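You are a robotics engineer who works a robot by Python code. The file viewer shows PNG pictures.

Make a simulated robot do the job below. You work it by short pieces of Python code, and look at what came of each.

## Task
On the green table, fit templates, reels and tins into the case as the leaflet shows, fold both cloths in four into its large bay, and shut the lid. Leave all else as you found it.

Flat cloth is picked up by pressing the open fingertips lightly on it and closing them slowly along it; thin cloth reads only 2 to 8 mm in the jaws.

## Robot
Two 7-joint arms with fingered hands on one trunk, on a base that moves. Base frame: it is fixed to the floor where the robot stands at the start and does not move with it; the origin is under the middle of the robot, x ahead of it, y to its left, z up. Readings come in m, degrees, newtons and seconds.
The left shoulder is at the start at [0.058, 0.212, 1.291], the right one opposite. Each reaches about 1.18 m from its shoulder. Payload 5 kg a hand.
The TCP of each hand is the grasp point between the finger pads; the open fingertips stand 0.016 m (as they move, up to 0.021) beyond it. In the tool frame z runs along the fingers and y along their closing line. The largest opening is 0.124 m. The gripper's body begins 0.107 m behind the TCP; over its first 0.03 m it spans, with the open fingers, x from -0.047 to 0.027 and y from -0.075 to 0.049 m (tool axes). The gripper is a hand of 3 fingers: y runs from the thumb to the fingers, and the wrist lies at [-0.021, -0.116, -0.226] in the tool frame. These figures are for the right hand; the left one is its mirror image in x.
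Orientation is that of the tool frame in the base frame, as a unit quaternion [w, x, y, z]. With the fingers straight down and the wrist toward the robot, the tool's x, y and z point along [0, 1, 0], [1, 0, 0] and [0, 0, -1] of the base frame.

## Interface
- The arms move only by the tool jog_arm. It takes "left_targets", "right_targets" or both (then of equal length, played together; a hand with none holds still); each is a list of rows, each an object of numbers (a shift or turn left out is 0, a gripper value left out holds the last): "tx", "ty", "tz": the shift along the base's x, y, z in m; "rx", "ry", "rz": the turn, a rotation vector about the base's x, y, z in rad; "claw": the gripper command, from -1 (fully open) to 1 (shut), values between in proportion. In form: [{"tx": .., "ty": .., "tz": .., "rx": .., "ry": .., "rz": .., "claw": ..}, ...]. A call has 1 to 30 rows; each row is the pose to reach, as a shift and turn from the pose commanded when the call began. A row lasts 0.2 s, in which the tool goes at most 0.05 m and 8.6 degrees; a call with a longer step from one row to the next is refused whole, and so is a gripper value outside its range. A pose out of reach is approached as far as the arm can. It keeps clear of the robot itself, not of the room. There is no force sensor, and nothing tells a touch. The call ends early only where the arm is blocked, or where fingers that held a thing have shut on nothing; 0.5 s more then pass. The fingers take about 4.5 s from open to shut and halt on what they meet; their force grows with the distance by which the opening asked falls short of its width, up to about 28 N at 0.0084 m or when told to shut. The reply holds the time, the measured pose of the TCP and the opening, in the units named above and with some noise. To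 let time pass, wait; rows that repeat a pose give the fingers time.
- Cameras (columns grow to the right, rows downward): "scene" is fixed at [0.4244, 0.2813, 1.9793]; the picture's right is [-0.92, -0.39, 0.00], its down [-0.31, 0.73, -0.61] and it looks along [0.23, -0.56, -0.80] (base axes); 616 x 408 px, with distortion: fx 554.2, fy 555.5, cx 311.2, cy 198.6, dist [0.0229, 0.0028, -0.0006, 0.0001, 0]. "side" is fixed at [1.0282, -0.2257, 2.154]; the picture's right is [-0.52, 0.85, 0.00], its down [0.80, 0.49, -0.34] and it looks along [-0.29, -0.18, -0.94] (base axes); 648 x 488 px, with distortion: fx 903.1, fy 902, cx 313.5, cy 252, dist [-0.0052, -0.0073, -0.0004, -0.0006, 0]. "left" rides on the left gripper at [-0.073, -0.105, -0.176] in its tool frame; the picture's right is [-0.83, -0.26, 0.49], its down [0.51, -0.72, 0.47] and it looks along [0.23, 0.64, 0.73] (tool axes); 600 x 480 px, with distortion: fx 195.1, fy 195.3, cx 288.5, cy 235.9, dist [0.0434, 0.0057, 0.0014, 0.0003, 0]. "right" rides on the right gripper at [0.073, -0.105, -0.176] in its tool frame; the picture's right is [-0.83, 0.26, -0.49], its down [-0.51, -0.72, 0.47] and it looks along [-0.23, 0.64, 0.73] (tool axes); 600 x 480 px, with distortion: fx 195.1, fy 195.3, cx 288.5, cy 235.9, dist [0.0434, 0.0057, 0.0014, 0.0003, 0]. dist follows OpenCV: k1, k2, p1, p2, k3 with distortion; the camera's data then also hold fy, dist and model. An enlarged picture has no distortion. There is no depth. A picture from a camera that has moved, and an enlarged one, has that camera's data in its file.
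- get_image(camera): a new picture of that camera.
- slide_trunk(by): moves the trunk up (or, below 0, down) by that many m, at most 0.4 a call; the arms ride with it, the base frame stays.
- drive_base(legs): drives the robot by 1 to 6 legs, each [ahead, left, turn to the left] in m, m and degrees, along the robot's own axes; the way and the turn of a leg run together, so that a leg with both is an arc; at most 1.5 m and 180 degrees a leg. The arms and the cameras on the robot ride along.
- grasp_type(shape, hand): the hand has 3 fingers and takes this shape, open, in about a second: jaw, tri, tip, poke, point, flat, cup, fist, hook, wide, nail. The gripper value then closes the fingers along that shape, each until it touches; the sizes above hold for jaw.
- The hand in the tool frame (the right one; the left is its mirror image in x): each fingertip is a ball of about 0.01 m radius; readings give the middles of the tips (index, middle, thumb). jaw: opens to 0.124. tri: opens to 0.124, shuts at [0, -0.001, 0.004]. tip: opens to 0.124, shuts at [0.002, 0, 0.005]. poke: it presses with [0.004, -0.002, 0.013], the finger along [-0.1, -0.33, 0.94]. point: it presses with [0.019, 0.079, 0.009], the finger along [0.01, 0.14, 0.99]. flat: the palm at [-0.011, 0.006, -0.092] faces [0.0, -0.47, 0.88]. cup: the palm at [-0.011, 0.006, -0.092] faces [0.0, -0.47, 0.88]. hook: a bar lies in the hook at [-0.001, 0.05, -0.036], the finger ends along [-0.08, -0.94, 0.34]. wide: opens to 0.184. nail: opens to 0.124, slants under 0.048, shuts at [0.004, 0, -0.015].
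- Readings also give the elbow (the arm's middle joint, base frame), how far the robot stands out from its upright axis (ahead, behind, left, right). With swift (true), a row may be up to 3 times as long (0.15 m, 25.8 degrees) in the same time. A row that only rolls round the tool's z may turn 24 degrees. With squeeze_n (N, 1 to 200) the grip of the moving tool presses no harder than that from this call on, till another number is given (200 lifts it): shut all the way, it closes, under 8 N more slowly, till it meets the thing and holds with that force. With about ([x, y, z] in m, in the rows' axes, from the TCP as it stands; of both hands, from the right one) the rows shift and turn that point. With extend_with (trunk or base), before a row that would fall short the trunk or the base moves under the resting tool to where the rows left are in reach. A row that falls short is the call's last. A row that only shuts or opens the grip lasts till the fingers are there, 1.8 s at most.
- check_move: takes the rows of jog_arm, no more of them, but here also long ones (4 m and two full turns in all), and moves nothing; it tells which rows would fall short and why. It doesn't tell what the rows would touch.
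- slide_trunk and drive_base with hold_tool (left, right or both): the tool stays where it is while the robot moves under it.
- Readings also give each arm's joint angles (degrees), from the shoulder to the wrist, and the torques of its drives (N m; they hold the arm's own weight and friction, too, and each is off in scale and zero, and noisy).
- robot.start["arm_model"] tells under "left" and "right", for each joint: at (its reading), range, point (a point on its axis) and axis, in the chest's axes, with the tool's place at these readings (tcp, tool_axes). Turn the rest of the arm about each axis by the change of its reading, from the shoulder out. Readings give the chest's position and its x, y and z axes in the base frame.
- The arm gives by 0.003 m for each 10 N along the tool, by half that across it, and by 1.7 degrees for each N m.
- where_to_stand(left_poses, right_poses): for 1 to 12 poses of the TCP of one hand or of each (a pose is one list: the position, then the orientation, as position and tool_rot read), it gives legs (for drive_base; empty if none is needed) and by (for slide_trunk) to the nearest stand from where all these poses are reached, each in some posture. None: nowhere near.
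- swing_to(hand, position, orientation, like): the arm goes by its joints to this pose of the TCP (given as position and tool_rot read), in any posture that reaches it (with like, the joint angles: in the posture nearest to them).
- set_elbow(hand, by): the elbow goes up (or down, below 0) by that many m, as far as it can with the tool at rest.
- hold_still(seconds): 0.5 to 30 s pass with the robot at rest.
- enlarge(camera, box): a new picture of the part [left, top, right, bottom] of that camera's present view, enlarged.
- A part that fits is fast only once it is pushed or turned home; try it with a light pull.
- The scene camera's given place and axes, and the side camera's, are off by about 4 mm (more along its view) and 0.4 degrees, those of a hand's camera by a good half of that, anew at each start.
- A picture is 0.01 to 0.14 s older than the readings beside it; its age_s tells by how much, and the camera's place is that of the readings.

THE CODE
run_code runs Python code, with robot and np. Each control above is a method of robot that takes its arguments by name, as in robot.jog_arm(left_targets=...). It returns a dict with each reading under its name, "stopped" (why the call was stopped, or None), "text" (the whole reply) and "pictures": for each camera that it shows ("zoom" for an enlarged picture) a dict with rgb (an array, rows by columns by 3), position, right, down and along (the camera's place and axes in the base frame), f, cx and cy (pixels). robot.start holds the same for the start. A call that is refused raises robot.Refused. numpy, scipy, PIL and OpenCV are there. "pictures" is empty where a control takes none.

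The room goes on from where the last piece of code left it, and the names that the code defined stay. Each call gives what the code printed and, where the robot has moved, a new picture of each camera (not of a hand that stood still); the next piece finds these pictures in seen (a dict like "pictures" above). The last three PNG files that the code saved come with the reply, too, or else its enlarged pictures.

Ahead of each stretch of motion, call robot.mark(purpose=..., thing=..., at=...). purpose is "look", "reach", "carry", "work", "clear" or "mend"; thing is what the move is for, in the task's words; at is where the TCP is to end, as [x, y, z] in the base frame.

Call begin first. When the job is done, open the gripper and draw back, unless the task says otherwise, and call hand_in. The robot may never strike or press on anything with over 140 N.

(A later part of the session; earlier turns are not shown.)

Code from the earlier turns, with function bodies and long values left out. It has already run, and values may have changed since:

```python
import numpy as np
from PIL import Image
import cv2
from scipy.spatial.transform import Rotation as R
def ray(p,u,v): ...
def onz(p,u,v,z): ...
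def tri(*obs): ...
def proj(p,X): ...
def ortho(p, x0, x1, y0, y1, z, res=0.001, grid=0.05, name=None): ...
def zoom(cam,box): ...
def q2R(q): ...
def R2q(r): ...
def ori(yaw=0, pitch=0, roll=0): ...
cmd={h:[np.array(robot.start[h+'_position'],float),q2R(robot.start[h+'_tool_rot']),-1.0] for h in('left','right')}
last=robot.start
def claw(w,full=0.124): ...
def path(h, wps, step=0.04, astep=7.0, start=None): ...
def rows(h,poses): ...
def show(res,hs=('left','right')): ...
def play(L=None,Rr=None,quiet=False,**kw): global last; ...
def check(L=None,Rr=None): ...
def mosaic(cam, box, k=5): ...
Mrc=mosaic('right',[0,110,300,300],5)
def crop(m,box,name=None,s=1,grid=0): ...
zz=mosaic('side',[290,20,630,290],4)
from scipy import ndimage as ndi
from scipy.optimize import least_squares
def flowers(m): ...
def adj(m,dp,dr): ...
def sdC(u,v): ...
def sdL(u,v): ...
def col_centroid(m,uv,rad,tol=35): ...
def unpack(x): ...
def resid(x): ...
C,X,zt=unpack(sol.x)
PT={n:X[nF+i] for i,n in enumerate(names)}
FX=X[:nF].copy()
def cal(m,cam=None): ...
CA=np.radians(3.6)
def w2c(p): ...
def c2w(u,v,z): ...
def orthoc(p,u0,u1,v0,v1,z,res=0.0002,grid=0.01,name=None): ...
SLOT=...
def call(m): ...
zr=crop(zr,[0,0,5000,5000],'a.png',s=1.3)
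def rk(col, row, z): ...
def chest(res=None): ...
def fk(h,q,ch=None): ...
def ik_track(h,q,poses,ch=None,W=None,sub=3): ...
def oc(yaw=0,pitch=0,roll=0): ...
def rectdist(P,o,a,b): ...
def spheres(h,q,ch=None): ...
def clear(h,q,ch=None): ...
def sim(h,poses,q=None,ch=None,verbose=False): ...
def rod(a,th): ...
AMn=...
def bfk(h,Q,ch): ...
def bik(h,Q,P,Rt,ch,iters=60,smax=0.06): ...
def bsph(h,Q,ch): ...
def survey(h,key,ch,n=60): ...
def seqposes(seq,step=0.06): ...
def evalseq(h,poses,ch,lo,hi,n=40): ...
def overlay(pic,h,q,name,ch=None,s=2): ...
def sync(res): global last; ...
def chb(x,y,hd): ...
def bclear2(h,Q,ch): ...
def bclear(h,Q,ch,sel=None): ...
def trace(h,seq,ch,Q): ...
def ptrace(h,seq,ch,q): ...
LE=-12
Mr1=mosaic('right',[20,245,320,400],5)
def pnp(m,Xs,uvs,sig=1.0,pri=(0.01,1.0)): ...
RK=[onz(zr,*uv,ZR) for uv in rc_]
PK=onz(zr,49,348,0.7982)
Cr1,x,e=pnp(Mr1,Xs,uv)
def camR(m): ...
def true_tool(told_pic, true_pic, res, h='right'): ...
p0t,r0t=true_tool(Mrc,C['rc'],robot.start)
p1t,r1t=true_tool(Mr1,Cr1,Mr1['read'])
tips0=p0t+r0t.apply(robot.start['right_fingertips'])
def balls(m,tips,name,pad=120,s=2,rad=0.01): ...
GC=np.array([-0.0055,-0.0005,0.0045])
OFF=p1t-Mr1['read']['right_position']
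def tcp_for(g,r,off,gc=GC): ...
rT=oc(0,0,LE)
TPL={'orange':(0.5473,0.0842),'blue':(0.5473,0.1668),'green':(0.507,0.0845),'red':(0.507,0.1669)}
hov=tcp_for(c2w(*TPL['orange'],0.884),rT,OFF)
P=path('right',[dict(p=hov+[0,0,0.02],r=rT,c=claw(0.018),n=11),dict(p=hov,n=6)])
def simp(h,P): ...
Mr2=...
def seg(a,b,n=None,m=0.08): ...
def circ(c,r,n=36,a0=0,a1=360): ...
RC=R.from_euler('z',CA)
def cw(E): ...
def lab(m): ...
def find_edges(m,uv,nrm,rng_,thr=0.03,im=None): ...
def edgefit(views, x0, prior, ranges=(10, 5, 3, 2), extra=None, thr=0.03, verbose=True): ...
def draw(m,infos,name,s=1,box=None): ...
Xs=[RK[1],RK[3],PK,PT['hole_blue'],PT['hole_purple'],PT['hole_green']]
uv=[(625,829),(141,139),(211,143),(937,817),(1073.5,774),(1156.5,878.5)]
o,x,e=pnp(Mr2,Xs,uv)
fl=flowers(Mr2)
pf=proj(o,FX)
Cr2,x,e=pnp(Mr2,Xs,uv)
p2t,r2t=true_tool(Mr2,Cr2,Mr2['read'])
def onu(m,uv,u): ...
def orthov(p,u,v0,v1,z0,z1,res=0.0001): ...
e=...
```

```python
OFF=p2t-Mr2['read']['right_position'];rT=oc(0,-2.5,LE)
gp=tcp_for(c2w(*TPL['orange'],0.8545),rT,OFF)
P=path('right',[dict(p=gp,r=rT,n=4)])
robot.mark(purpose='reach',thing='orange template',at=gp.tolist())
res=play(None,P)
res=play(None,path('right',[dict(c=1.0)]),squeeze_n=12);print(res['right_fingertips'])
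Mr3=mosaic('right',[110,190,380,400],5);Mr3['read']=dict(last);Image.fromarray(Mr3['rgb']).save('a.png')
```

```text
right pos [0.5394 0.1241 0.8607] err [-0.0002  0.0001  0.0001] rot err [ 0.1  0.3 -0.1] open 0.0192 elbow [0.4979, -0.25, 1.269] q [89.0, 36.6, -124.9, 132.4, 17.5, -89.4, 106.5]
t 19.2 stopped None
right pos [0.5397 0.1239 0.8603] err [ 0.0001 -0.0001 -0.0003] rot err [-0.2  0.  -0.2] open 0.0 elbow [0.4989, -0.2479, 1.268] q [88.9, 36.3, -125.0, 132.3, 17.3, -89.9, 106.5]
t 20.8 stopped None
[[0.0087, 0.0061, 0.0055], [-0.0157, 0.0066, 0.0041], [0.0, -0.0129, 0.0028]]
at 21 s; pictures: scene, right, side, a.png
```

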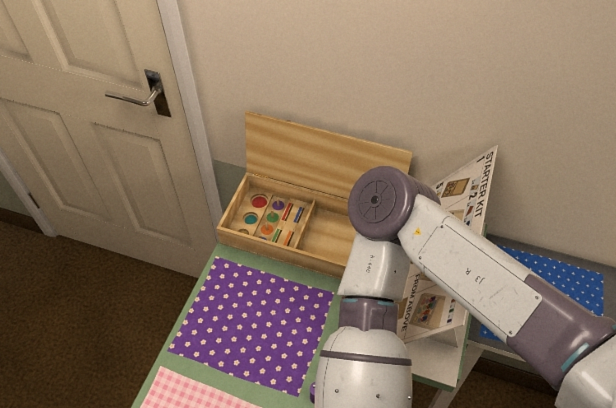

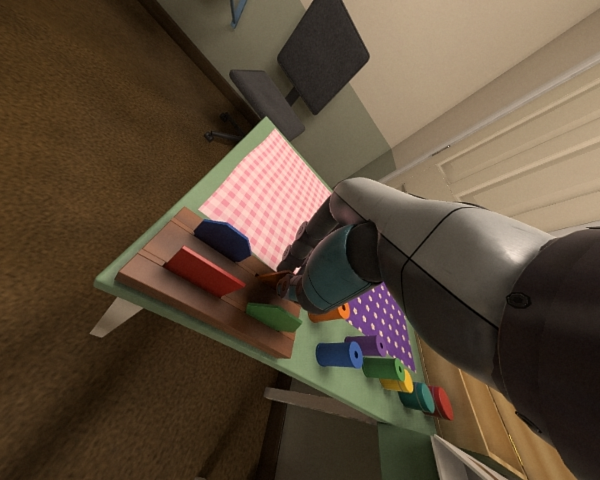

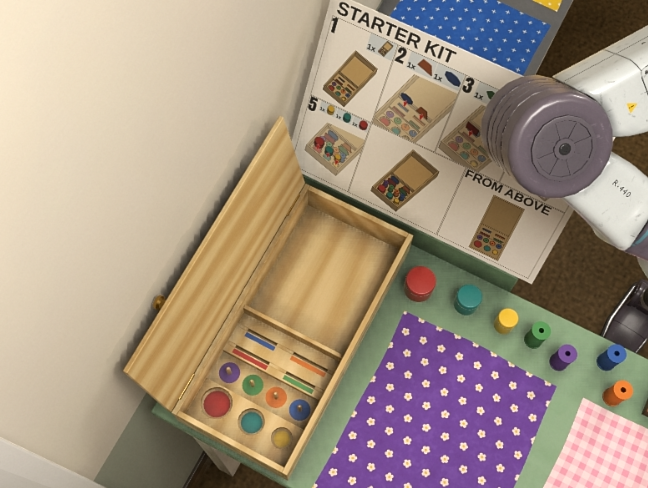

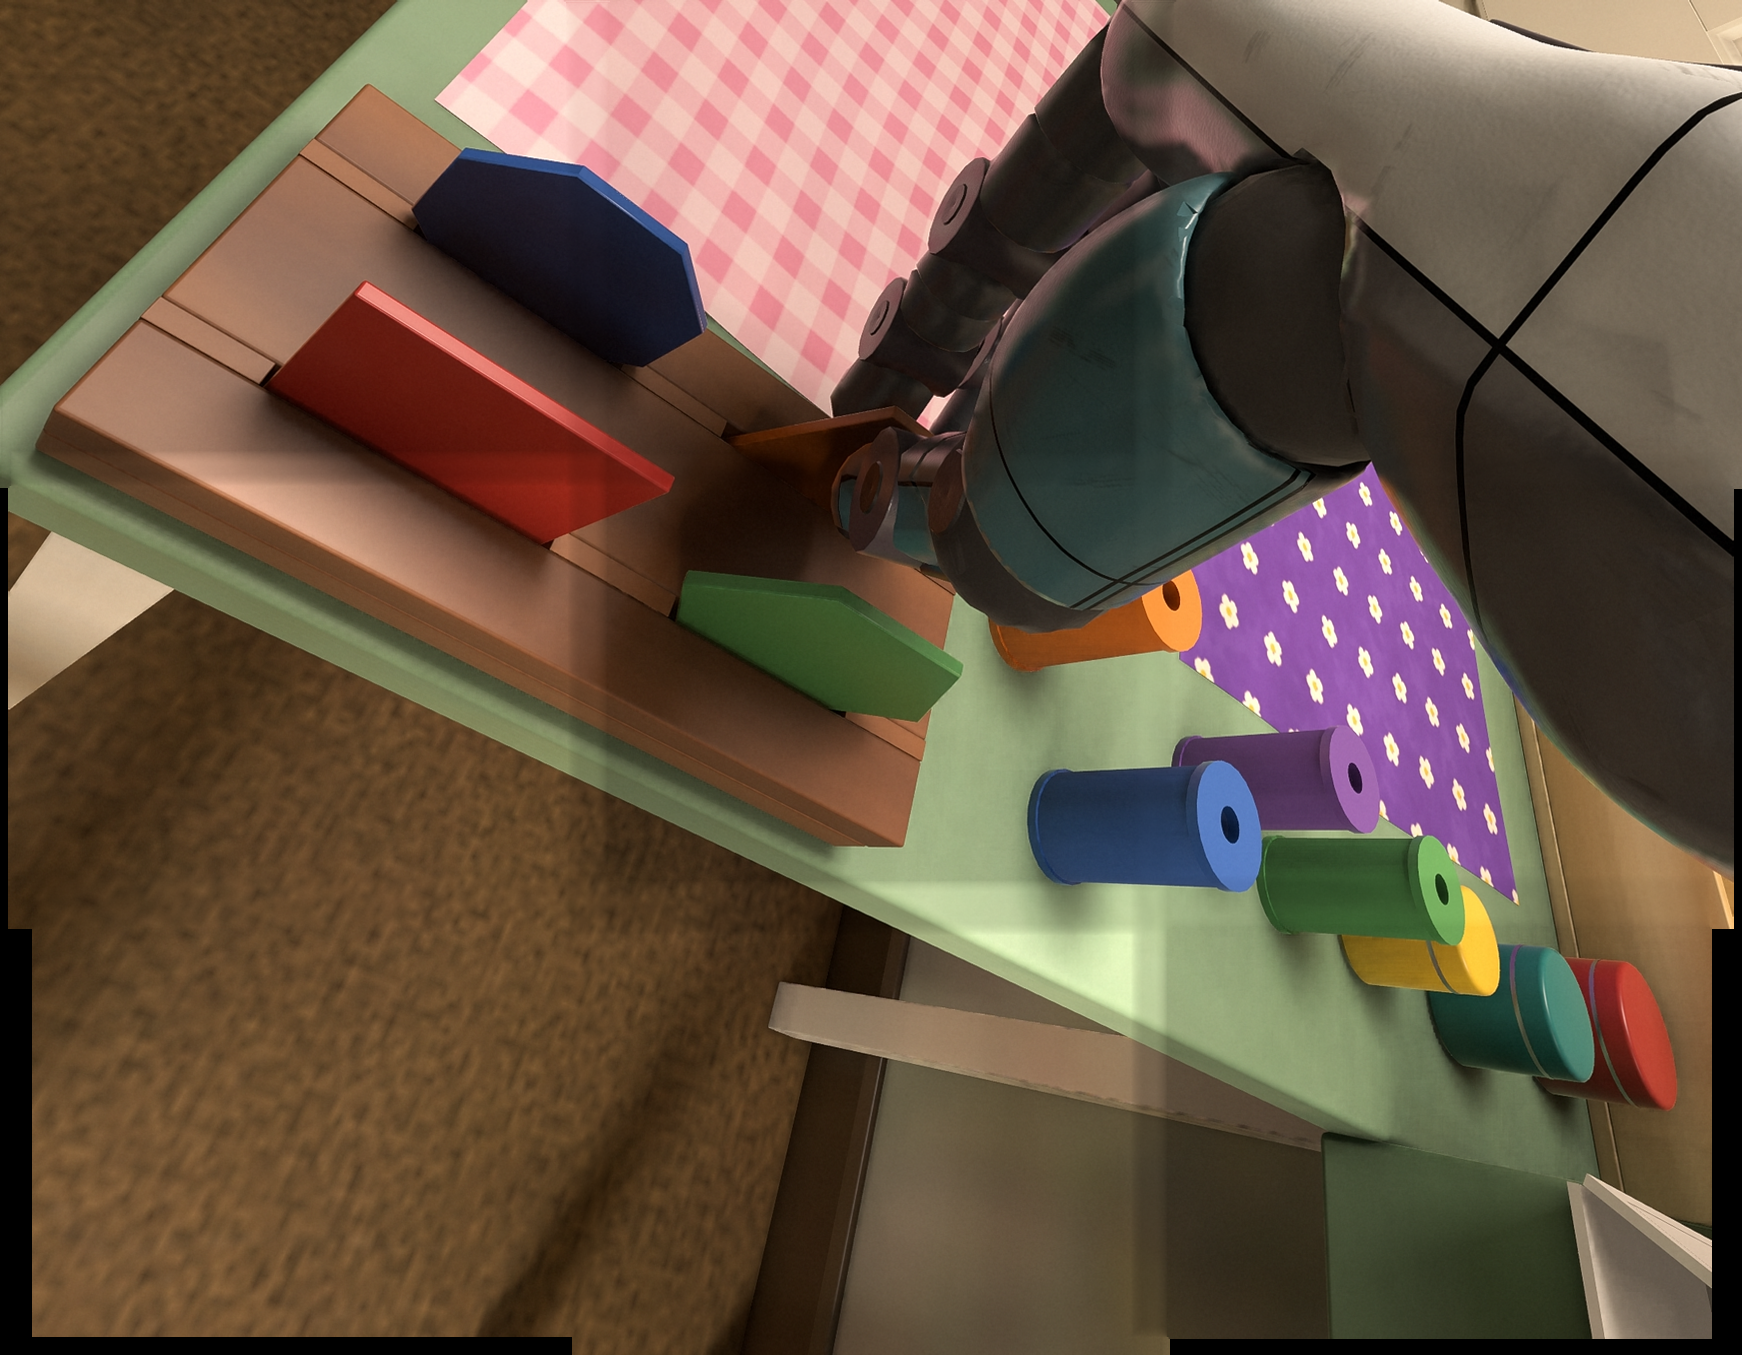

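```python
def sweep(h,p,r,q,ch=None,q3s=(-100,-110,-120,-130,-140)):
    ch=ch or chest();out=[];rg0=AMn[h]['rg'].copy();Q=np.array([q],float)
    Q,e=bik(h,Q,p[None],r.as_matrix()[None],ch,iters=100,smax=0.02)
    for q3 in q3s:
        AMn[h]['rg'][2]=[q3-0.01,q3+0.01];Qk=Q.copy();Qk[0,2]=q3
        Qk,e=bik(h,Qk,p[None],r.as_matrix()[None],ch,iters=100,smax=0.02);out.append((q3,bclear2(h,Qk,ch)[0],Qk[0],e[0],bfk(h,Qk,ch)[2][0,3]))
    AMn[h]['rg'][:]=rg0
    return out
for t in np.linspace(0,1,6):
    p=c2w(0.547+0.187*t,0.09-0.53*t,0.935)
    print(w2c(p),' | '.join('%d: w%.2f l%.2f ez%.2f'%(a,c[0],c[1],el[2]) for a,c,q,e,el in sweep('right',p,rT,last['right_joint angles'])))
p=c2w(0.7335,-0.435,0.86);print(w2c(p),' | '.join('%d: w%.2f l%.2f ez%.2f'%(a,c[0],c[1],el[2]) for a,c,q,e,el in sweep('right',p,rT,last['right_joint angles'])))
Q,e=bik('right',np.array([Mr2['read']['right_joint angles']]),gp[None],rT.as_matrix()[None],chest(),smax=0.01);print(Q.round(1),last['right_joint angles'])
```

```text
[0.547 0.09  0.935] -100: w0.23 l0.02 ez1.20 | -110: w0.23 l0.07 ez1.25 | -120: w0.25 l0.11 ez1.31 | -130: w0.29 l0.15 ez1.37 | -140: w0.34 l0.19 ez1.43
[ 0.5844 -0.016   0.935 ] -100: w0.15 l0.03 ez1.26 | -110: w0.15 l0.05 ez1.29 | -120: w0.16 l0.07 ez1.33 | -130: w0.17 l0.09 ez1.37 | -140: w0.20 l0.12 ez1.41
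[ 0.6218 -0.122   0.935 ] -100: w0.11 l0.04 ez1.30 | -110: w0.11 l0.05 ez1.32 | -120: w0.11 l0.06 ez1.34 | -130: w0.12 l0.07 ez1.37 | -140: w0.13 l0.08 ez1.40
[ 0.6592 -0.228   0.935 ] -100: w0.09 l0.04 ez1.32 | -110: w0.09 l0.05 ez1.33 | -120: w0.09 l0.06 ez1.35 | -130: w0.09 l0.07 ez1.37 | -140: w0.10 l0.08 ez1.39
[ 0.6966 -0.334   0.935 ] -100: w0.08 l0.05 ez1.33 | -110: w0.08 l0.06 ez1.34 | -120: w0.09 l0.07 ez1.35 | -130: w0.09 l0.08 ez1.37 | -140: w0.09 l0.08 ez1.39
[ 0.734 -0.44   0.935] -100: w0.09 l0.06 ez1.33 | -110: w0.09 l0.07 ez1.34 | -120: w0.09 l0.08 ez1.36 | -130: w0.09 l0.09 ez1.37 | -140: w0.09 l0.10 ez1.39
[ 0.7335 -0.435   0.86  ] -100: w0.09 l0.03 ez1.30 | -110: w0.09 l0.04 ez1.32 | -120: w0.10 l0.05 ez1.33 | -130: w0.10 l0.06 ez1.35 | -140: w0.10 l0.07 ez1.37
[[  91.2   35.1 -127.7  132.4   18.   -88.9  108.8]] [88.9, 36.3, -125.0, 132.3, 17.3, -89.9, 106.5]
at 21 s; pictures: none, as the robot has not moved
```

```python
def smooth(h,pts,r1=None,c=None,step=0.042,rad=0.03,slow0=0.012,slow1=0.010,r_span=(0.15,0.85),start=None,c_at=0.0):
    # flowing path through corner points, rounded corners, eased ends
    p0,r0,c0=start if start is not None else cmd[h];r1=r0 if r1 is None else r1;c=c0 if c is None else c
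    K=[np.array(p0,float)]+[np.array(p,float) for p in pts];D=[K[0]]
    for a,b,d in zip(K[:-2],K[1:-1],K[2:]):
        la,lb=np.linalg.norm(b-a),np.linalg.norm(d-b);ra,rb=min(rad,la*0.5),min(rad*1.5,lb*0.5)
        A=b-(b-a)/la*ra;B=b+(d-b)/lb*rb
        for t in np.linspace(0,1,10): D.append((1-t)**2*A+2*t*(1-t)*b+t*t*B)
    D.append(K[-1]);D=np.array(D);s=np.r_[0,np.cumsum(np.linalg.norm(np.diff(D,axis=0),axis=1))];Lt=s[-1]
    rv=(r1*r0.inv()).as_rotvec();ang=np.degrees(np.linalg.norm(rv))
    g=np.linspace(0,Lt,400);fr=np.clip((g/Lt-r_span[0])/(r_span[1]-r_span[0]),0,1);fr=fr*fr*(3-2*fr)
    v=np.minimum(step,np.minimum(slow0+0.5*g,slow1+0.45*(Lt-g)))
    dt=np.maximum(np.gradient(g)/v,np.abs(np.gradient(fr))*ang/7.0);T=np.r_[0,np.cumsum(dt[1:])];n=max(1,int(np.ceil(T[-1])))
    out=[]
    for i in range(1,n+1):
        x=np.interp(T[-1]*i/n,T,g);out.append([np.array([np.interp(x,s,D[:,k]) for k in range(3)]),R.from_rotvec(rv*np.interp(x,g,fr))*r0,c if x>=c_at*Lt else c0])
    return out
GC2=np.array([-0.0055,-0.0033,0.0045])
tg=tcp_for(c2w(0.7335,-0.4404,0.876),rT,np.array([0,0,-0.002]),GC2)
p0=cmd['right'][0]
P=smooth('right',[[p0[0],p0[1],0.945],[tg[0],tg[1],0.945],tg],slow0=0.008);print(len(P))
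if simp('right',P):
    robot.mark(purpose='carry',thing='orange template',at=tg.tolist())
    res=play(None,P);print(res['right_fingertips'],bclear2('right',np.array([res['right_joint angles']]),chest()))
    Mr4=mosaic('right',[180,170,380,380],6);Mr4['read']=dict(last);Image.fromarray(Mr4['rgb']).save('a.png')
    zs4=cal(zoom('side',[230,320,338,401]),'side');Image.fromarray(zs4['rgb']).save('b.png')
    zc4=cal(zoom('scene',[235,180,338,248]),'scene');Image.fromarray(zc4['rgb']).save('c.png')
```

```text
20
sim right clear [0.087 0.071 0.139 0.195] margin 5 j4 err 0.0000 q [ 107.   72. -133.   90.   43.  -23.   50.]
right pos [ 0.7622 -0.3877  0.8818] err [-0.0003 -0.0007  0.0004] rot err [-0.1 -0.1 -0.2] open 0.0 elbow [0.272, -0.4401, 1.3449] q [99.1, 73.6, -122.5, 90.0, 44.7, -25.8, 45.1]
t 25.2 stopped None
[[0.0087, 0.0061, 0.0055], [-0.015, 0.0071, 0.0052], [0.0, -0.0129, 0.0028]] [[0.0944 0.0581 0.1388 0.2083]]
at 25 s; pictures: scene, right, side, a.png, b.png, c.png
```

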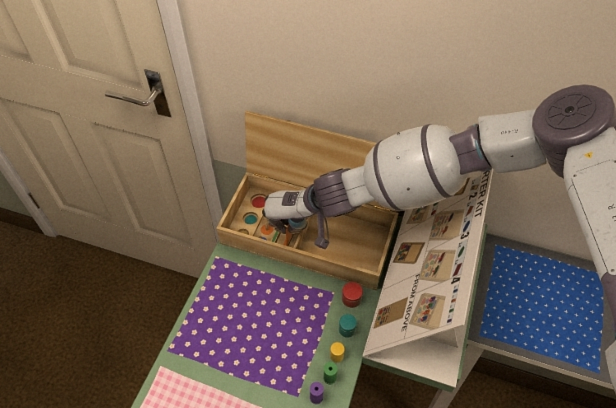

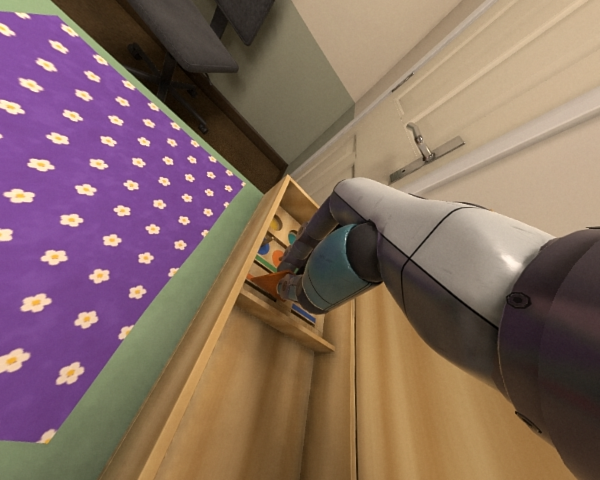

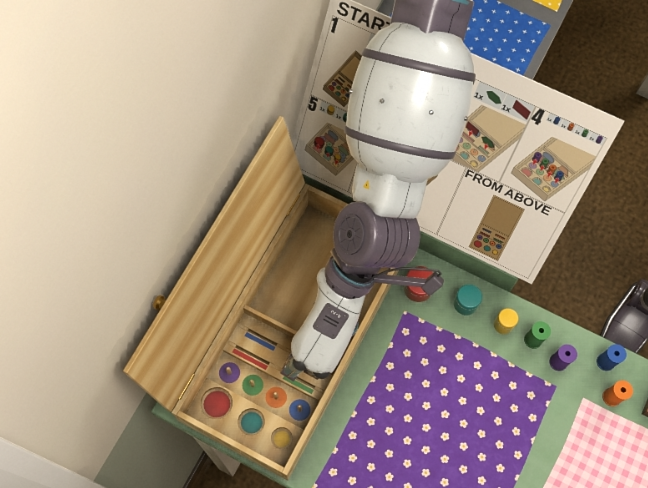

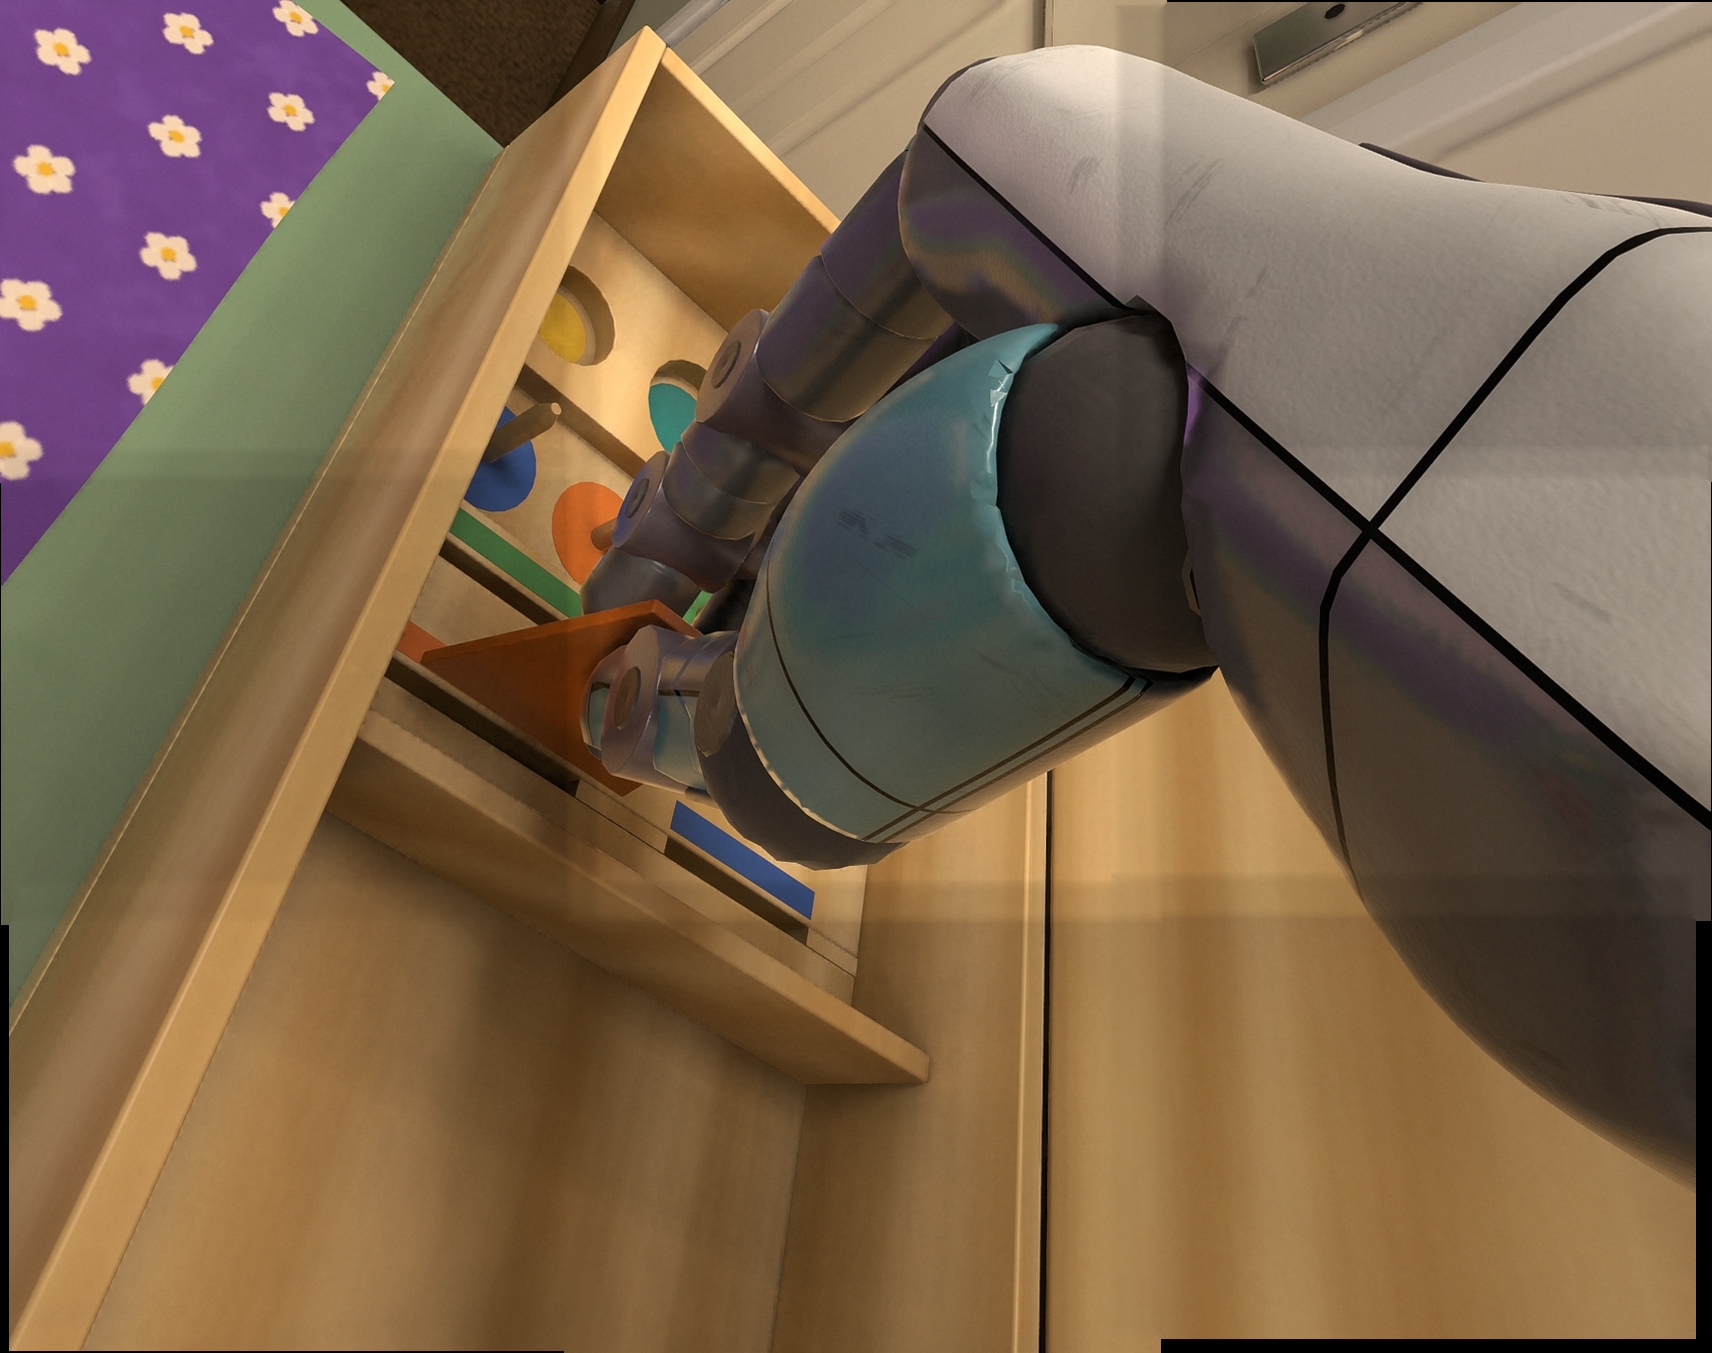

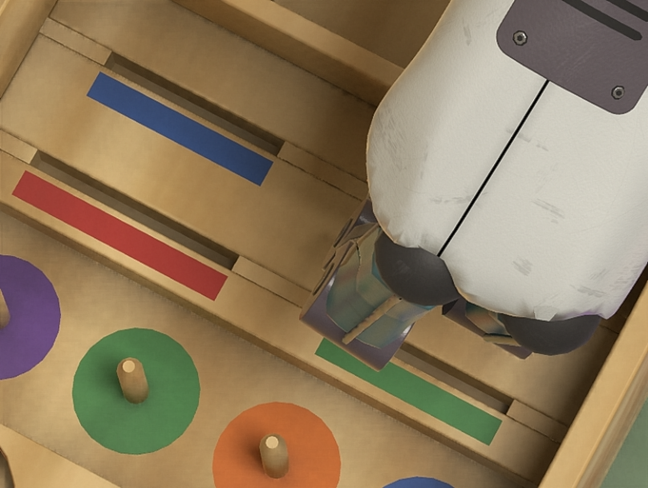

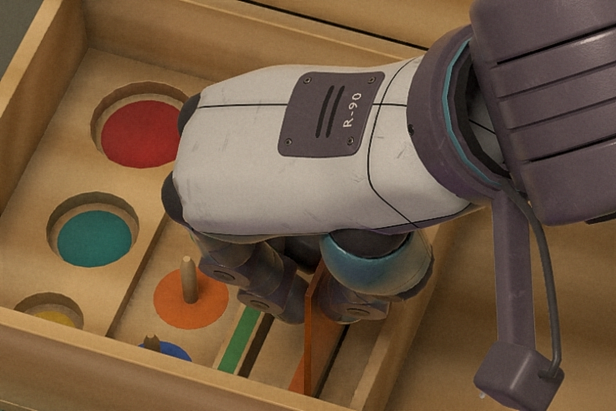

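```python
def fitcirc(c0,r0,views,ranges=(8,4,2),pz=0.004):
    x,sd_,info=edgefit([(m,(lambda x,m=m:(m,cw(circ(x[:3],x[3],48))))) for m in views],[*c0,r0],np.array([0.004,0.004,pz,0.003]),ranges,verbose=False)
    return x,sd_,info
VW=[C['sd'],C['sc'],C['rc']];DISC={};WELL={};WDISC={}
for n,v in(('blue',-0.4213),('orange',-0.4615),('green',-0.5017),('purple',-0.5422)):
    x,s,i=fitcirc((0.8029,v,0.8057),0.016,VW);DISC[n]=x;print(n,x,[int(k[1].sum()) for k in i])
for n,v,r in(('yellow',-0.4237,0.016),('teal',-0.4747,0.020),('red',-0.5337,0.024)):
    x,s,i=fitcirc((0.8533,v,0.8148),r,VW,(5,3,2));WELL[n]=x;print('well',n,x,[int(k[1].sum()) for k in i])
    x,s,i=fitcirc((0.8533,v,0.8057),r-0.004,VW,(5,3,2));WDISC[n]=x;print('  disc',n,x,[int(k[1].sum()) for k in i])
def rect(u0,u1,v0,v1,z): 
    c=[(u0,v0,z),(u1,v0,z),(u1,v1,z),(u0,v1,z)];return np.vstack([seg(c[i],c[(i+1)%4]) for i in range(4)])
STR={}
for n,(u,v,l) in SLOT.items():
    x,s,i=edgefit([(m,(lambda x,m=m:(m,cw(rect(*x))))) for m in VW],[u+0.004,u+0.011,v-l/2,v+l/2,0.8178],np.full(5,0.002),(4,3,2),verbose=False);STR[n]=x;print('strip',n,x,[int(k[1].sum()) for k in i])
    x,s,i=edgefit([(m,(lambda x,m=m:(m,cw(rect(*x,STR[n][4]))))) for m in VW[:2]],[u-0.0023,u+0.0023,v-l/2,v+l/2],np.full(4,0.002),(3,2),verbose=False);print('  slot',x,(x[0]+x[1])/2,(x[2]+x[3])/2,x[1]-x[0],x[3]-x[2])
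```

```text
blue [ 0.8031 -0.4213  0.8058  0.016 ] [48, 14, 48]
orange [ 0.8031 -0.4615  0.8058  0.016 ] [48, 47, 47]
green [ 0.8031 -0.5018  0.8058  0.016 ] [48, 46, 48]
purple [ 0.8031 -0.542   0.806   0.016 ] [48, 46, 47]
well yellow [ 0.8535 -0.4242  0.8144  0.016 ] [47, 29, 48]
  disc yellow [ 0.8535 -0.4242  0.806   0.012 ] [48, 18, 26]
well teal [ 0.8535 -0.4755  0.8146  0.0199] [48, 46, 48]
  disc teal [ 0.8534 -0.4756  0.8057  0.016 ] [48, 35, 31]
well red [ 0.8535 -0.5349  0.8146  0.0239] [48, 47, 47]
  disc red [ 0.8534 -0.5351  0.8059  0.02  ] [48, 35, 33]
strip orange [ 0.7376  0.7447 -0.4696 -0.4112  0.818 ] [64, 53, 64]
  slot [ 0.7313  0.7361 -0.4695 -0.4112] 0.7337124590078319 -0.44030920632559345 0.004760623450539403 0.05831292200097332
strip blue [ 0.7377  0.7447 -0.5481 -0.4978  0.8181] [56, 56, 56]
  slot [ 0.7313  0.7361 -0.548  -0.4977] 0.7337096116187292 -0.5228498411654509 0.004789959591585458 0.0502980599885689
strip green [ 0.7688  0.7759 -0.465  -0.4157  0.818 ] [54, 50, 54]
  slot [ 0.7625  0.7672 -0.4649 -0.4157] 0.7648475872991599 -0.4403111217273389 0.004716451292205992 0.049213686760544884
strip red [ 0.7689  0.7759 -0.5521 -0.4937  0.8181] [64, 64, 64]
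  slot [ 0.7625  0.7673 -0.5519 -0.4937] 0.764881808800227 -0.5228083921685251 0.004737866384503242 0.05827837139067171
at 25 s; pictures: none, as the robot has not moved
```

```python
SLOT={'orange':(0.7337,-0.4403,0.0583),'blue':(0.7337,-0.5228,0.0503),'green':(0.7649,-0.4403,0.0492),'red':(0.7649,-0.5228,0.0583)}
ZS=0.8178;ZF=0.8057
BOX=[((0.4955,-0.3964,0.797),(0.9015,-0.3884,0.8677)),((0.8935,-0.575,0.797),(0.9015,-0.3884,0.8677)),((0.7064,-0.567,0.8),(0.7124,-0.396,0.843)),((0.8265,-0.567,0.8),(0.8935,-0.396,0.8057)),((0.7124,-0.567,0.8),(0.7788,-0.396,0.8172)),((0.4955,-0.575,0.797),(0.5035,-0.3884,0.8677))]
EXTRA=[]
def visible(cam,Pc):
    o=w2c(cam['position']);d=o-Pc;vis=np.ones(len(Pc),bool)
    for lo,hi in BOX+EXTRA:
        with np.errstate(divide='ignore',invalid='ignore'):
            t0=(np.array(lo)-Pc)/d;t1=(np.array(hi)-Pc)/d
        a=np.minimum(t0,t1).max(1);b=np.maximum(t0,t1).min(1);vis&=~((b>a)&(b>0.004)&(a<1))
    return vis
def case_edges():
    E=[rect(*STR[n]) for n in STR]+[circ(DISC[n][:3],0.016,40) for n in DISC]+[circ(WELL[n][:3],WELL[n][3],40) for n in WELL]
    E+=[rect(u-0.00237,u+0.00237,v-l/2,v+l/2,ZS) for u,v,l in SLOT.values()]
    return np.vstack(E)
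CE=case_edges()
def handmask(m,poly):
    P=np.array(poly)*m['f']+[m['cx'],m['cy']];k=np.zeros(m['rgb'].shape[:2],np.uint8);cv2.fillPoly(k,[P.round().astype(np.int32)],1);return k>0
HP=(np.array([(575,610),(575,740),(610,790),(700,810),(790,880),(890,875),(1225,690),(1712,1230),(1712,180),(1060,30),(960,55),(895,140),(690,380),(630,470)])-[Mr4['cx'],Mr4['cy']])/Mr4['f']
CORR=[np.array([0.001,0.001,-0.003]),np.radians([-0.27,-0.08,0.13])]
def locate(m,wide=None,poly=None,verbose=True,ranges=(12,6,3,2),E=None):
    m['mask']=handmask(m,HP if poly is None else poly)
    x=np.r_[CORR[0],CORR[1]];obs_=[]
    srcs=[m]+(wide or [])
    for it,tol in enumerate((0.012,0.003)):
        obs_=[]
        for w in srcs:
            if '_fl' not in w: w['_fl']=flowers(w)
            if len(w['_fl'])==0: continue
            c=adj(w,x[:3],x[3:]);g=np.array([onz(c,*p,0.7982) for p in w['_fl']]);d=np.linalg.norm(g[:,None]-FX[None],axis=2);k=d.min(1)<tol
            if k.any(): obs_.append((w,FX[d.argmin(1)[k]],w['_fl'][k]))
        def ex(x):
            r=[((proj(adj(w,x[:3],x[3:]),X_)-uv)/0.25).ravel() for w,X_,uv in obs_]
            r=np.concatenate(r) if r else np.zeros(0);return np.sign(r)*np.sqrt(np.log1p(r*r))
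        x00=np.r_[CORR[0],CORR[1]];pr=np.r_[[0.004]*3,np.radians([0.5]*3)]
        if obs_: x=least_squares(lambda x:np.r_[ex(x)*0.3,(x-x00)/pr],x,x_scale=pr).x
    c=adj(m,x[:3],x[3:]);E=CE if E is None else E;Ev=cw(E[visible(c,E[:,:3])])
    x,sd_,info=edgefit([(m,lambda x:(adj(m,x[:3],x[3:]),Ev))],x,pr,ranges if not obs_ else ranges[1:],extra=ex,verbose=verbose)
    c=adj(m,x[:3],x[3:])
    if verbose: print(' flowers',sum(len(o[1]) for o in obs_),'cam corr',x[:3],np.degrees(x[3:]).round(2),'sd',sd_[:3],np.degrees(sd_[3:]).round(3))
    return c,x,info[0]
W4=zoom('right',[0,60,260,400]);W4b=zoom('right',[0,240,200,460])
Cr4,x4,inf=locate(Mr4,[W4,W4b]);draw(Mr4,[inf],'a.png',box=[300,200,1000,1000],s=1.5)
p4t,r4t=true_tool(Mr4,Cr4,Mr4['read']);print('tool off',p4t-Mr4['read']['right_position'])
print('bottom corners if u=0.7323-0.003',onu(Cr4,(422,663),0.7323),onu(Cr4,(625,795),0.7323),'top',onu(Cr4,(655,608),0.7323))
```

```text
edges 338/702 rms 0.49 px
 flowers 59 cam corr [-0.0001 -0.0027 -0.0039] [-0.41  0.39  0.17] sd [0.0001 0.0001 0.0001] [0.018 0.032 0.009]
tool off [-0.0008 -0.0034 -0.0039]
bottom corners if u=0.7323-0.003 [ 0.7323 -0.4181  0.829 ] [ 0.7323 -0.4745  0.8294] top [ 0.7323 -0.4272  0.8888]
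at 25 s; pictures: a.png
```

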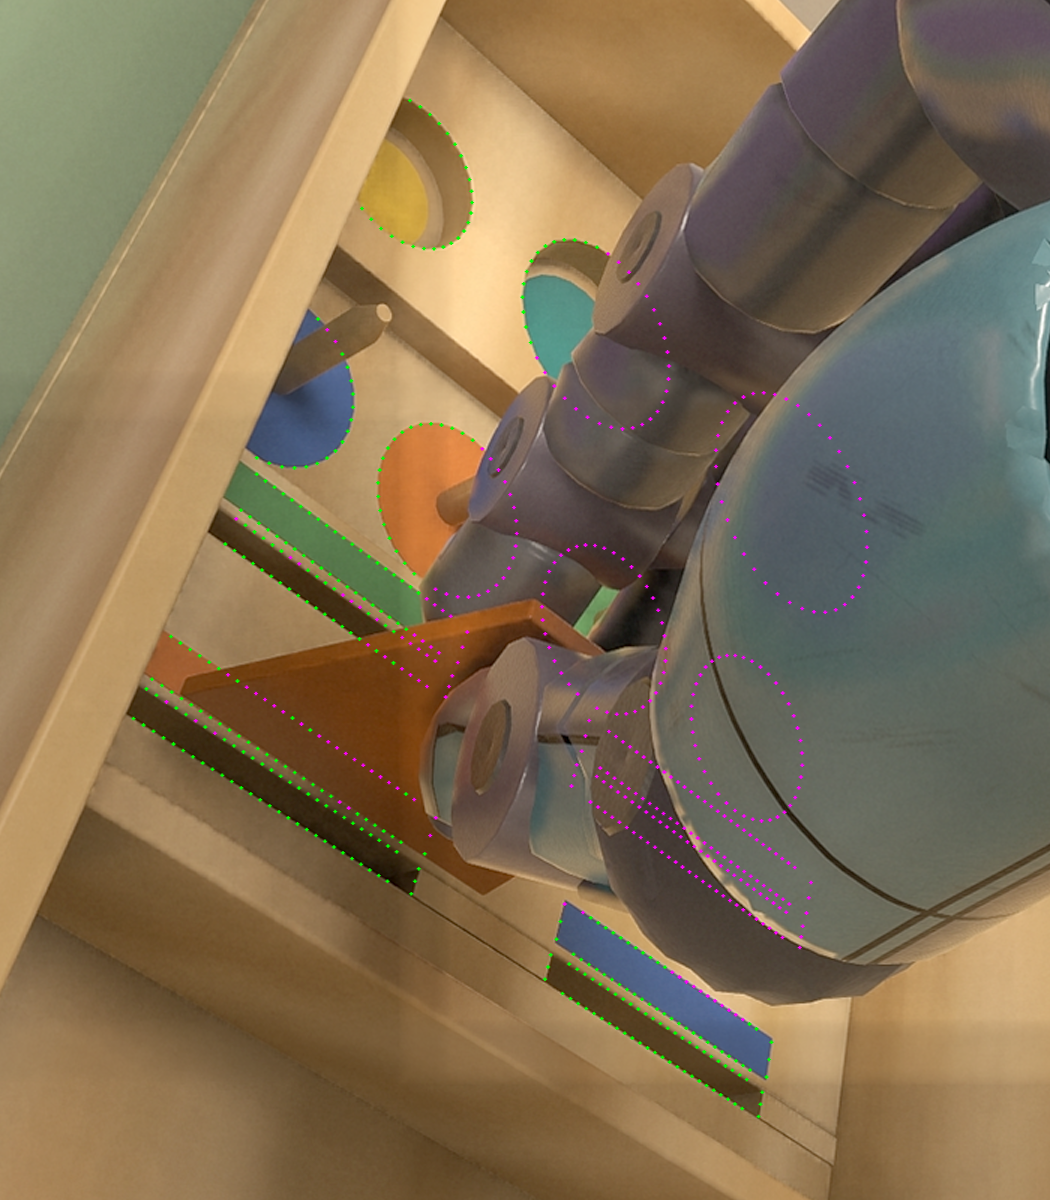

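```python
TH=0.003
h8=0.028*np.tan(np.pi/8)
SHAPE={'orange':[(0.028,0),(0.0157,0.056),(-0.0157,0.056),(-0.028,0)],
 'red':[(0.028,0),(0.028,0.056),(-0.028,0.056),(-0.028,0)],
 'blue':[(h8,0),(0.028,0.028-h8),(0.028,0.028+h8),(h8,0.056),(-h8,0.056),(-0.028,0.028+h8),(-0.028,0.028-h8),(-h8,0)],
 'green':[(0.016,0),(0.032,0.0278),(0.016,0.0556),(-0.016,0.0556),(-0.032,0.0278),(-0.016,0)]}
def tpl_edges(name,x,cam):
    # visible edges of the plate in its own frame; x: bottom middle (u,v,z), rotation vector, all in the case frame
    Q=R.from_rotvec(x[3:6]);o=Q.inv().apply(w2c(cam['position'])-x[:3]);S=SHAPE[name];E=[];front=-1 if o[0]<0 else 1
    for i in range(len(S)):
        a,b=np.array(S[i]),np.array(S[(i+1)%len(S)]);n=np.array([(b-a)[1],-(b-a)[0]])
        E.append(seg((front*TH/2,*a),(front*TH/2,*b),max(4,int(np.linalg.norm(b-a)/0.0015)),0.04))
        if n@(o[1:]-a)>0: E.append(seg((-front*TH/2,*a),(-front*TH/2,*b),max(4,int(np.linalg.norm(b-a)/0.0015)),0.04))
    return np.vstack(E)
def place(E,x):
    Q=R.from_rotvec(x[3:6]);return np.c_[Q.apply(E[:,:3])+x[:3],Q.apply(E[:,3:])]
def tpl_fit(name,x0,views,ranges=(8,4,2,2),pr=np.r_[[0.003]*3,np.radians([3,4,2])],thr=0.025):
    vs=[]
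    for m in views:
        E=tpl_edges(name,np.array(x0),m);E=E[visible(m,place(E,np.array(x0))[:,:3])]
        vs.append((m,lambda x,m=m,E=E:(m,cw(place(E,x)))))
    x,sd_,info=edgefit(vs,x0,pr,ranges,thr=thr)
    print(' pose',x[:3],np.degrees(x[3:]).round(2),'sd',sd_[:3],np.degrees(sd_[3:]).round(2));return x,info
def tpl_pts(name,x0,obs):
    # obs: (picture, vertex index, face -1 near / +1 far, pixel)
    def f(x):
        r=[]
        for m,i,s,uv in obs:
            p=R.from_rotvec(x[3:]).apply([s*TH/2,*SHAPE[name][i]])+x[:3];r.append(proj(m,RC.apply(p))[0]-uv)
        return np.r_[np.concatenate(r),(x-x0)/np.r_[[0.004]*3,np.radians([3,5,2])]]
    s=least_squares(f,np.array(x0,float),x_scale=0.001);print(' pts',s.x[:3],np.degrees(s.x[3:]).round(2),s.fun[:-6].round(1));return s.x
zc4b=crop(zc4,[240,230,400,411],s=3)
im=(255*(zc4b['rgb']/255.)**0.7).astype(np.uint8);Image.fromarray(im).save('c.png')
x=tpl_pts('orange',np.r_[0.7337,-0.446,0.829,0,0,0],[(Cr4,0,-1,(421,663)),(Cr4,3,-1,(625,795)),(Cr4,1,-1,(654,608)),(Cr4,1,1,(657,600)),(zc4,1,-1,(311,298)),(zc4,1,1,(304,296))])
Cr4['mask']=Mr4['mask']
x,info=tpl_fit('orange',x,[Cr4,zc4],(4,3,2));draw(Cr4,[info[0]],'a.png',s=2.5,box=[380,560,740,830]);draw(zc4,[info[1]],'b.png',s=4,box=[240,230,400,411])
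```

```text
pts [ 0.7327 -0.445   0.8312] [-1.06  1.79 -0.19] [-0.6 -0.3  0.5  0.2 -1.1  3.  -0.3 -3.1  0.2 -1.9  0.1 -1.8]
 edges 87/191 rms 0.35 px
 edges 129/191 rms 0.38 px
 pose [ 0.7323 -0.4453  0.8309] [-1.11  2.08 -0.83] sd [0.0001 0.0001 0.0002] [0.26 0.11 0.17]
at 25 s; pictures: c.png, a.png, b.png
```

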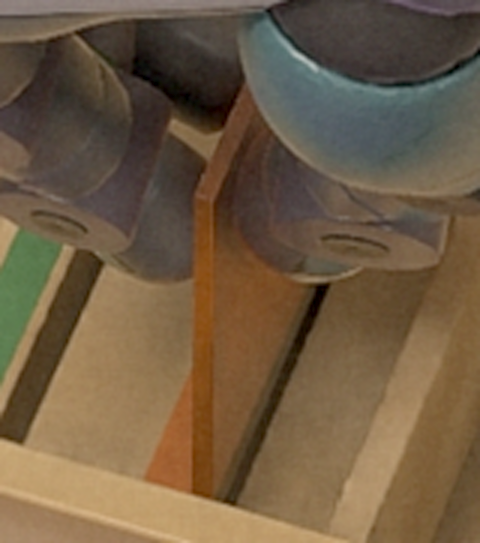

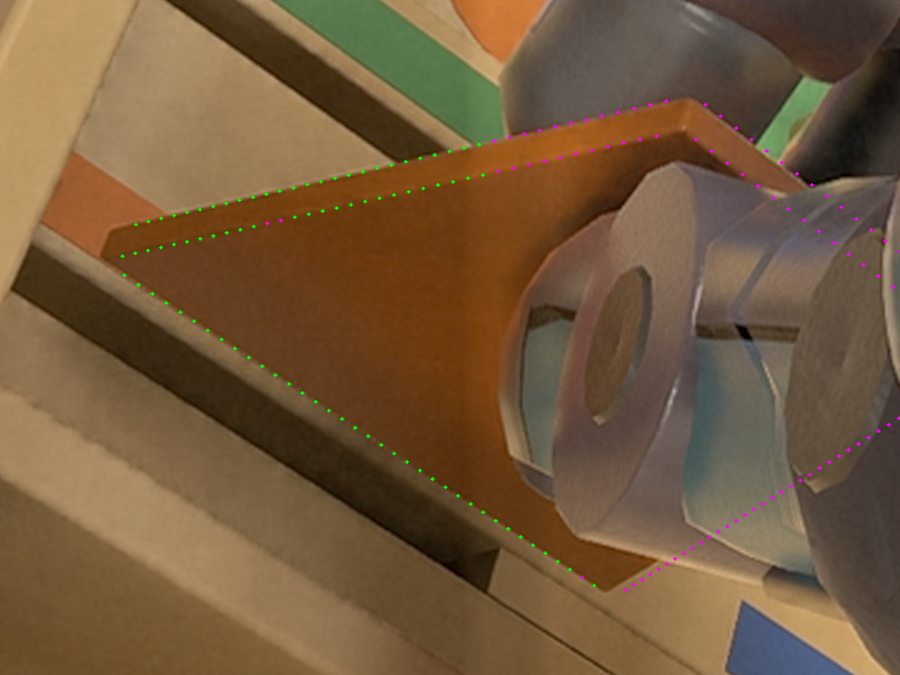

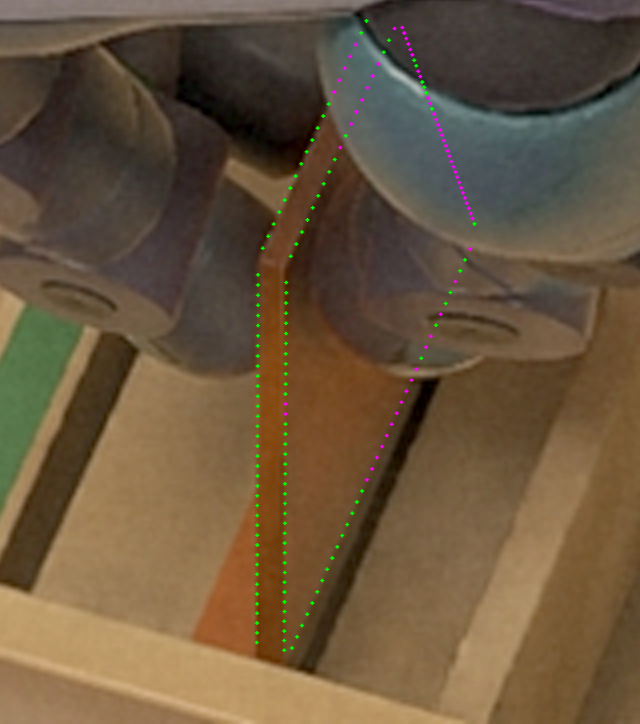

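```python
HUE={'orange':(5,15,150),'blue':(100,125,70),'green':(40,75,70),'red':(172,6,130),'purple':(125,160,60),'teal':(78,98,80),'yellow':(16,28,160)}
def cmask(m,name,d=3):
    hsv=cv2.cvtColor(cv2.GaussianBlur(m['rgb'],(0,0),1.2),cv2.COLOR_RGB2HSV);a,b,s=HUE[name];h=hsv[...,0]
    k=(((h>=a)&(h<=b)) if a<b else ((h>=a)|(h<=b)))&(hsv[...,1]>s)
    k=ndi.binary_opening(k,iterations=2);return ndi.binary_dilation(k,iterations=d) if d else k
def wm(m,name,d=3):
    o=dict(m);o['mask']=~cmask(m,name,d);return o
hsv=cv2.cvtColor(Cr4['rgb'],cv2.COLOR_RGB2HSV);print(hsv[680,520],hsv[740,570],hsv[780,622],hsv[600,480],hsv[790,650]);hsv=cv2.cvtColor(zc4['rgb'],cv2.COLOR_RGB2HSV);print(hsv[350,308],hsv[345,320],hsv[350,285])
HUE['orange']=(5,14,175)
for tw in(0.0157,0.0154,0.015):
    SHAPE['orange']=[(0.028,0),(tw,0.056),(-tw,0.056),(-0.028,0)]
    x_,info=tpl_fit('orange',x,[wm(Cr4,'orange'),wm(zc4,'orange',5)],(7,4,3,2))
draw(Cr4,[info[0]],'a.png',s=2.5,box=[380,560,740,830]);draw(zc4,[info[1]],'b.png',s=4,box=[240,230,400,411])
```

```text
[ 12 226  80] [ 12 229  69] [ 13 219  79] [ 16 138 139] [ 16 150 134]
[ 12 239  96] [ 12 197  97] [ 16 143 121]
 edges 121/191 rms 0.42 px
 edges 111/191 rms 0.36 px
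 pose [ 0.7325 -0.4451  0.8305] [-0.81  2.03 -0.52] sd [0.0001 0.0001 0.0002] [0.19 0.08 0.18]
 edges 120/191 rms 0.40 px
 edges 110/191 rms 0.34 px
 pose [ 0.7324 -0.4452  0.8306] [-1.15  2.04 -0.72] sd [0.0001 0.0001 0.0002] [0.19 0.08 0.19]
 edges 119/191 rms 0.40 px
 edges 110/191 rms 0.33 px
 pose [ 0.7323 -0.4452  0.8309] [-1.69  2.04 -1.05] sd [0.0001 0.0001 0.0002] [0.2  0.09 0.19]
at 25 s; pictures: a.png, b.png
```

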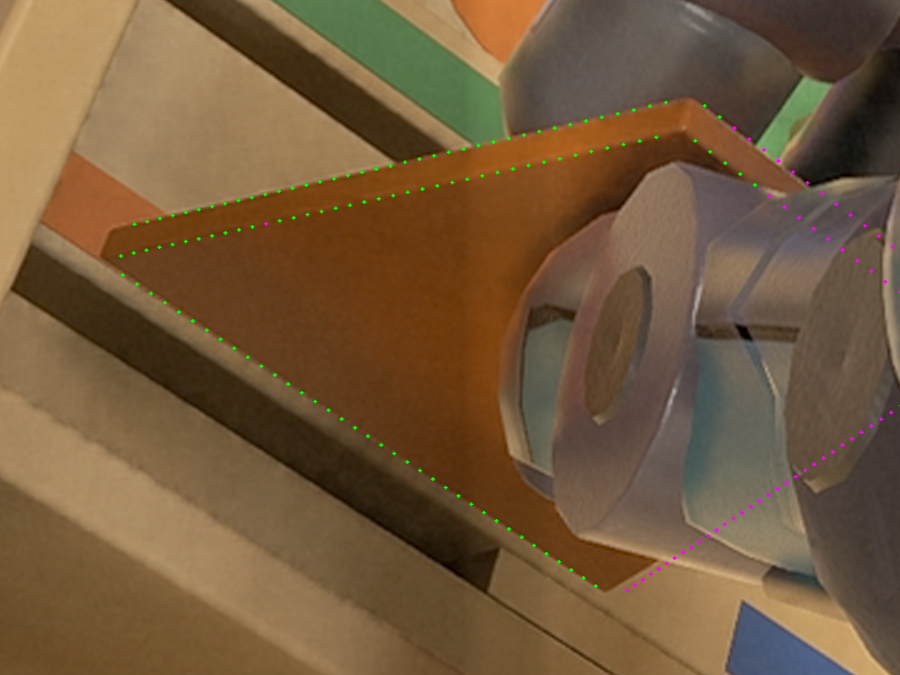

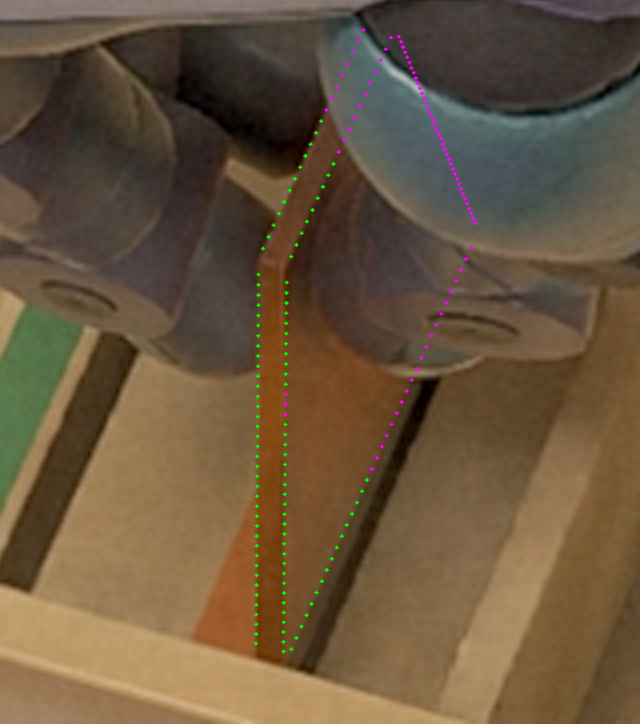

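```python
def shp(y): return [(y[0],0),(y[1],y[2]),(-y[1],y[2]),(-y[0],0)]
def fE(x,m,vis):
    SHAPE['orange']=shp(x[6:]);Q=R.from_rotvec(x[3:6]);S=SHAPE['orange'];E=[]
    for i,s in[(0,-1),(0,1),(1,-1),(1,1),(2,-1),(3,-1)]:
        E.append(seg((s*TH/2,*S[i]),(s*TH/2,*S[(i+1)%4]),50,0.03))
    return cw(place(np.vstack(E),x))
x0=np.r_[x_[:3],np.radians([-0.5,2,-0.4]),0.0275,0.0157,0.056]
y,s,info=edgefit([(m,lambda x,m=m:(m,fE(x,m,None))) for m in[wm(Cr4,'orange'),wm(zc4,'orange',5)]],x0,np.r_[[0.003]*3,np.radians([3,4,2]),0.001,0.0002,0.001],(6,4,3,2),thr=0.025)
print(y[:3],np.degrees(y[3:6]),y[6:],s)
draw(Cr4,[info[0]],'a.png',s=2.5,box=[380,560,740,830]);draw(zc4,[info[1]],'b.png',s=4,box=[240,230,400,411])
```

```text
edges 173/300 rms 0.38 px
 edges 172/300 rms 0.35 px
[ 0.7325 -0.4449  0.8306] [-0.645   2.0988 -0.5227] [0.0278 0.0157 0.0558] [0.0001 0.0001 0.0002 0.0039 0.0029 0.0026 0.0001 0.0002 0.0003]
at 25 s; pictures: a.png, b.png
```

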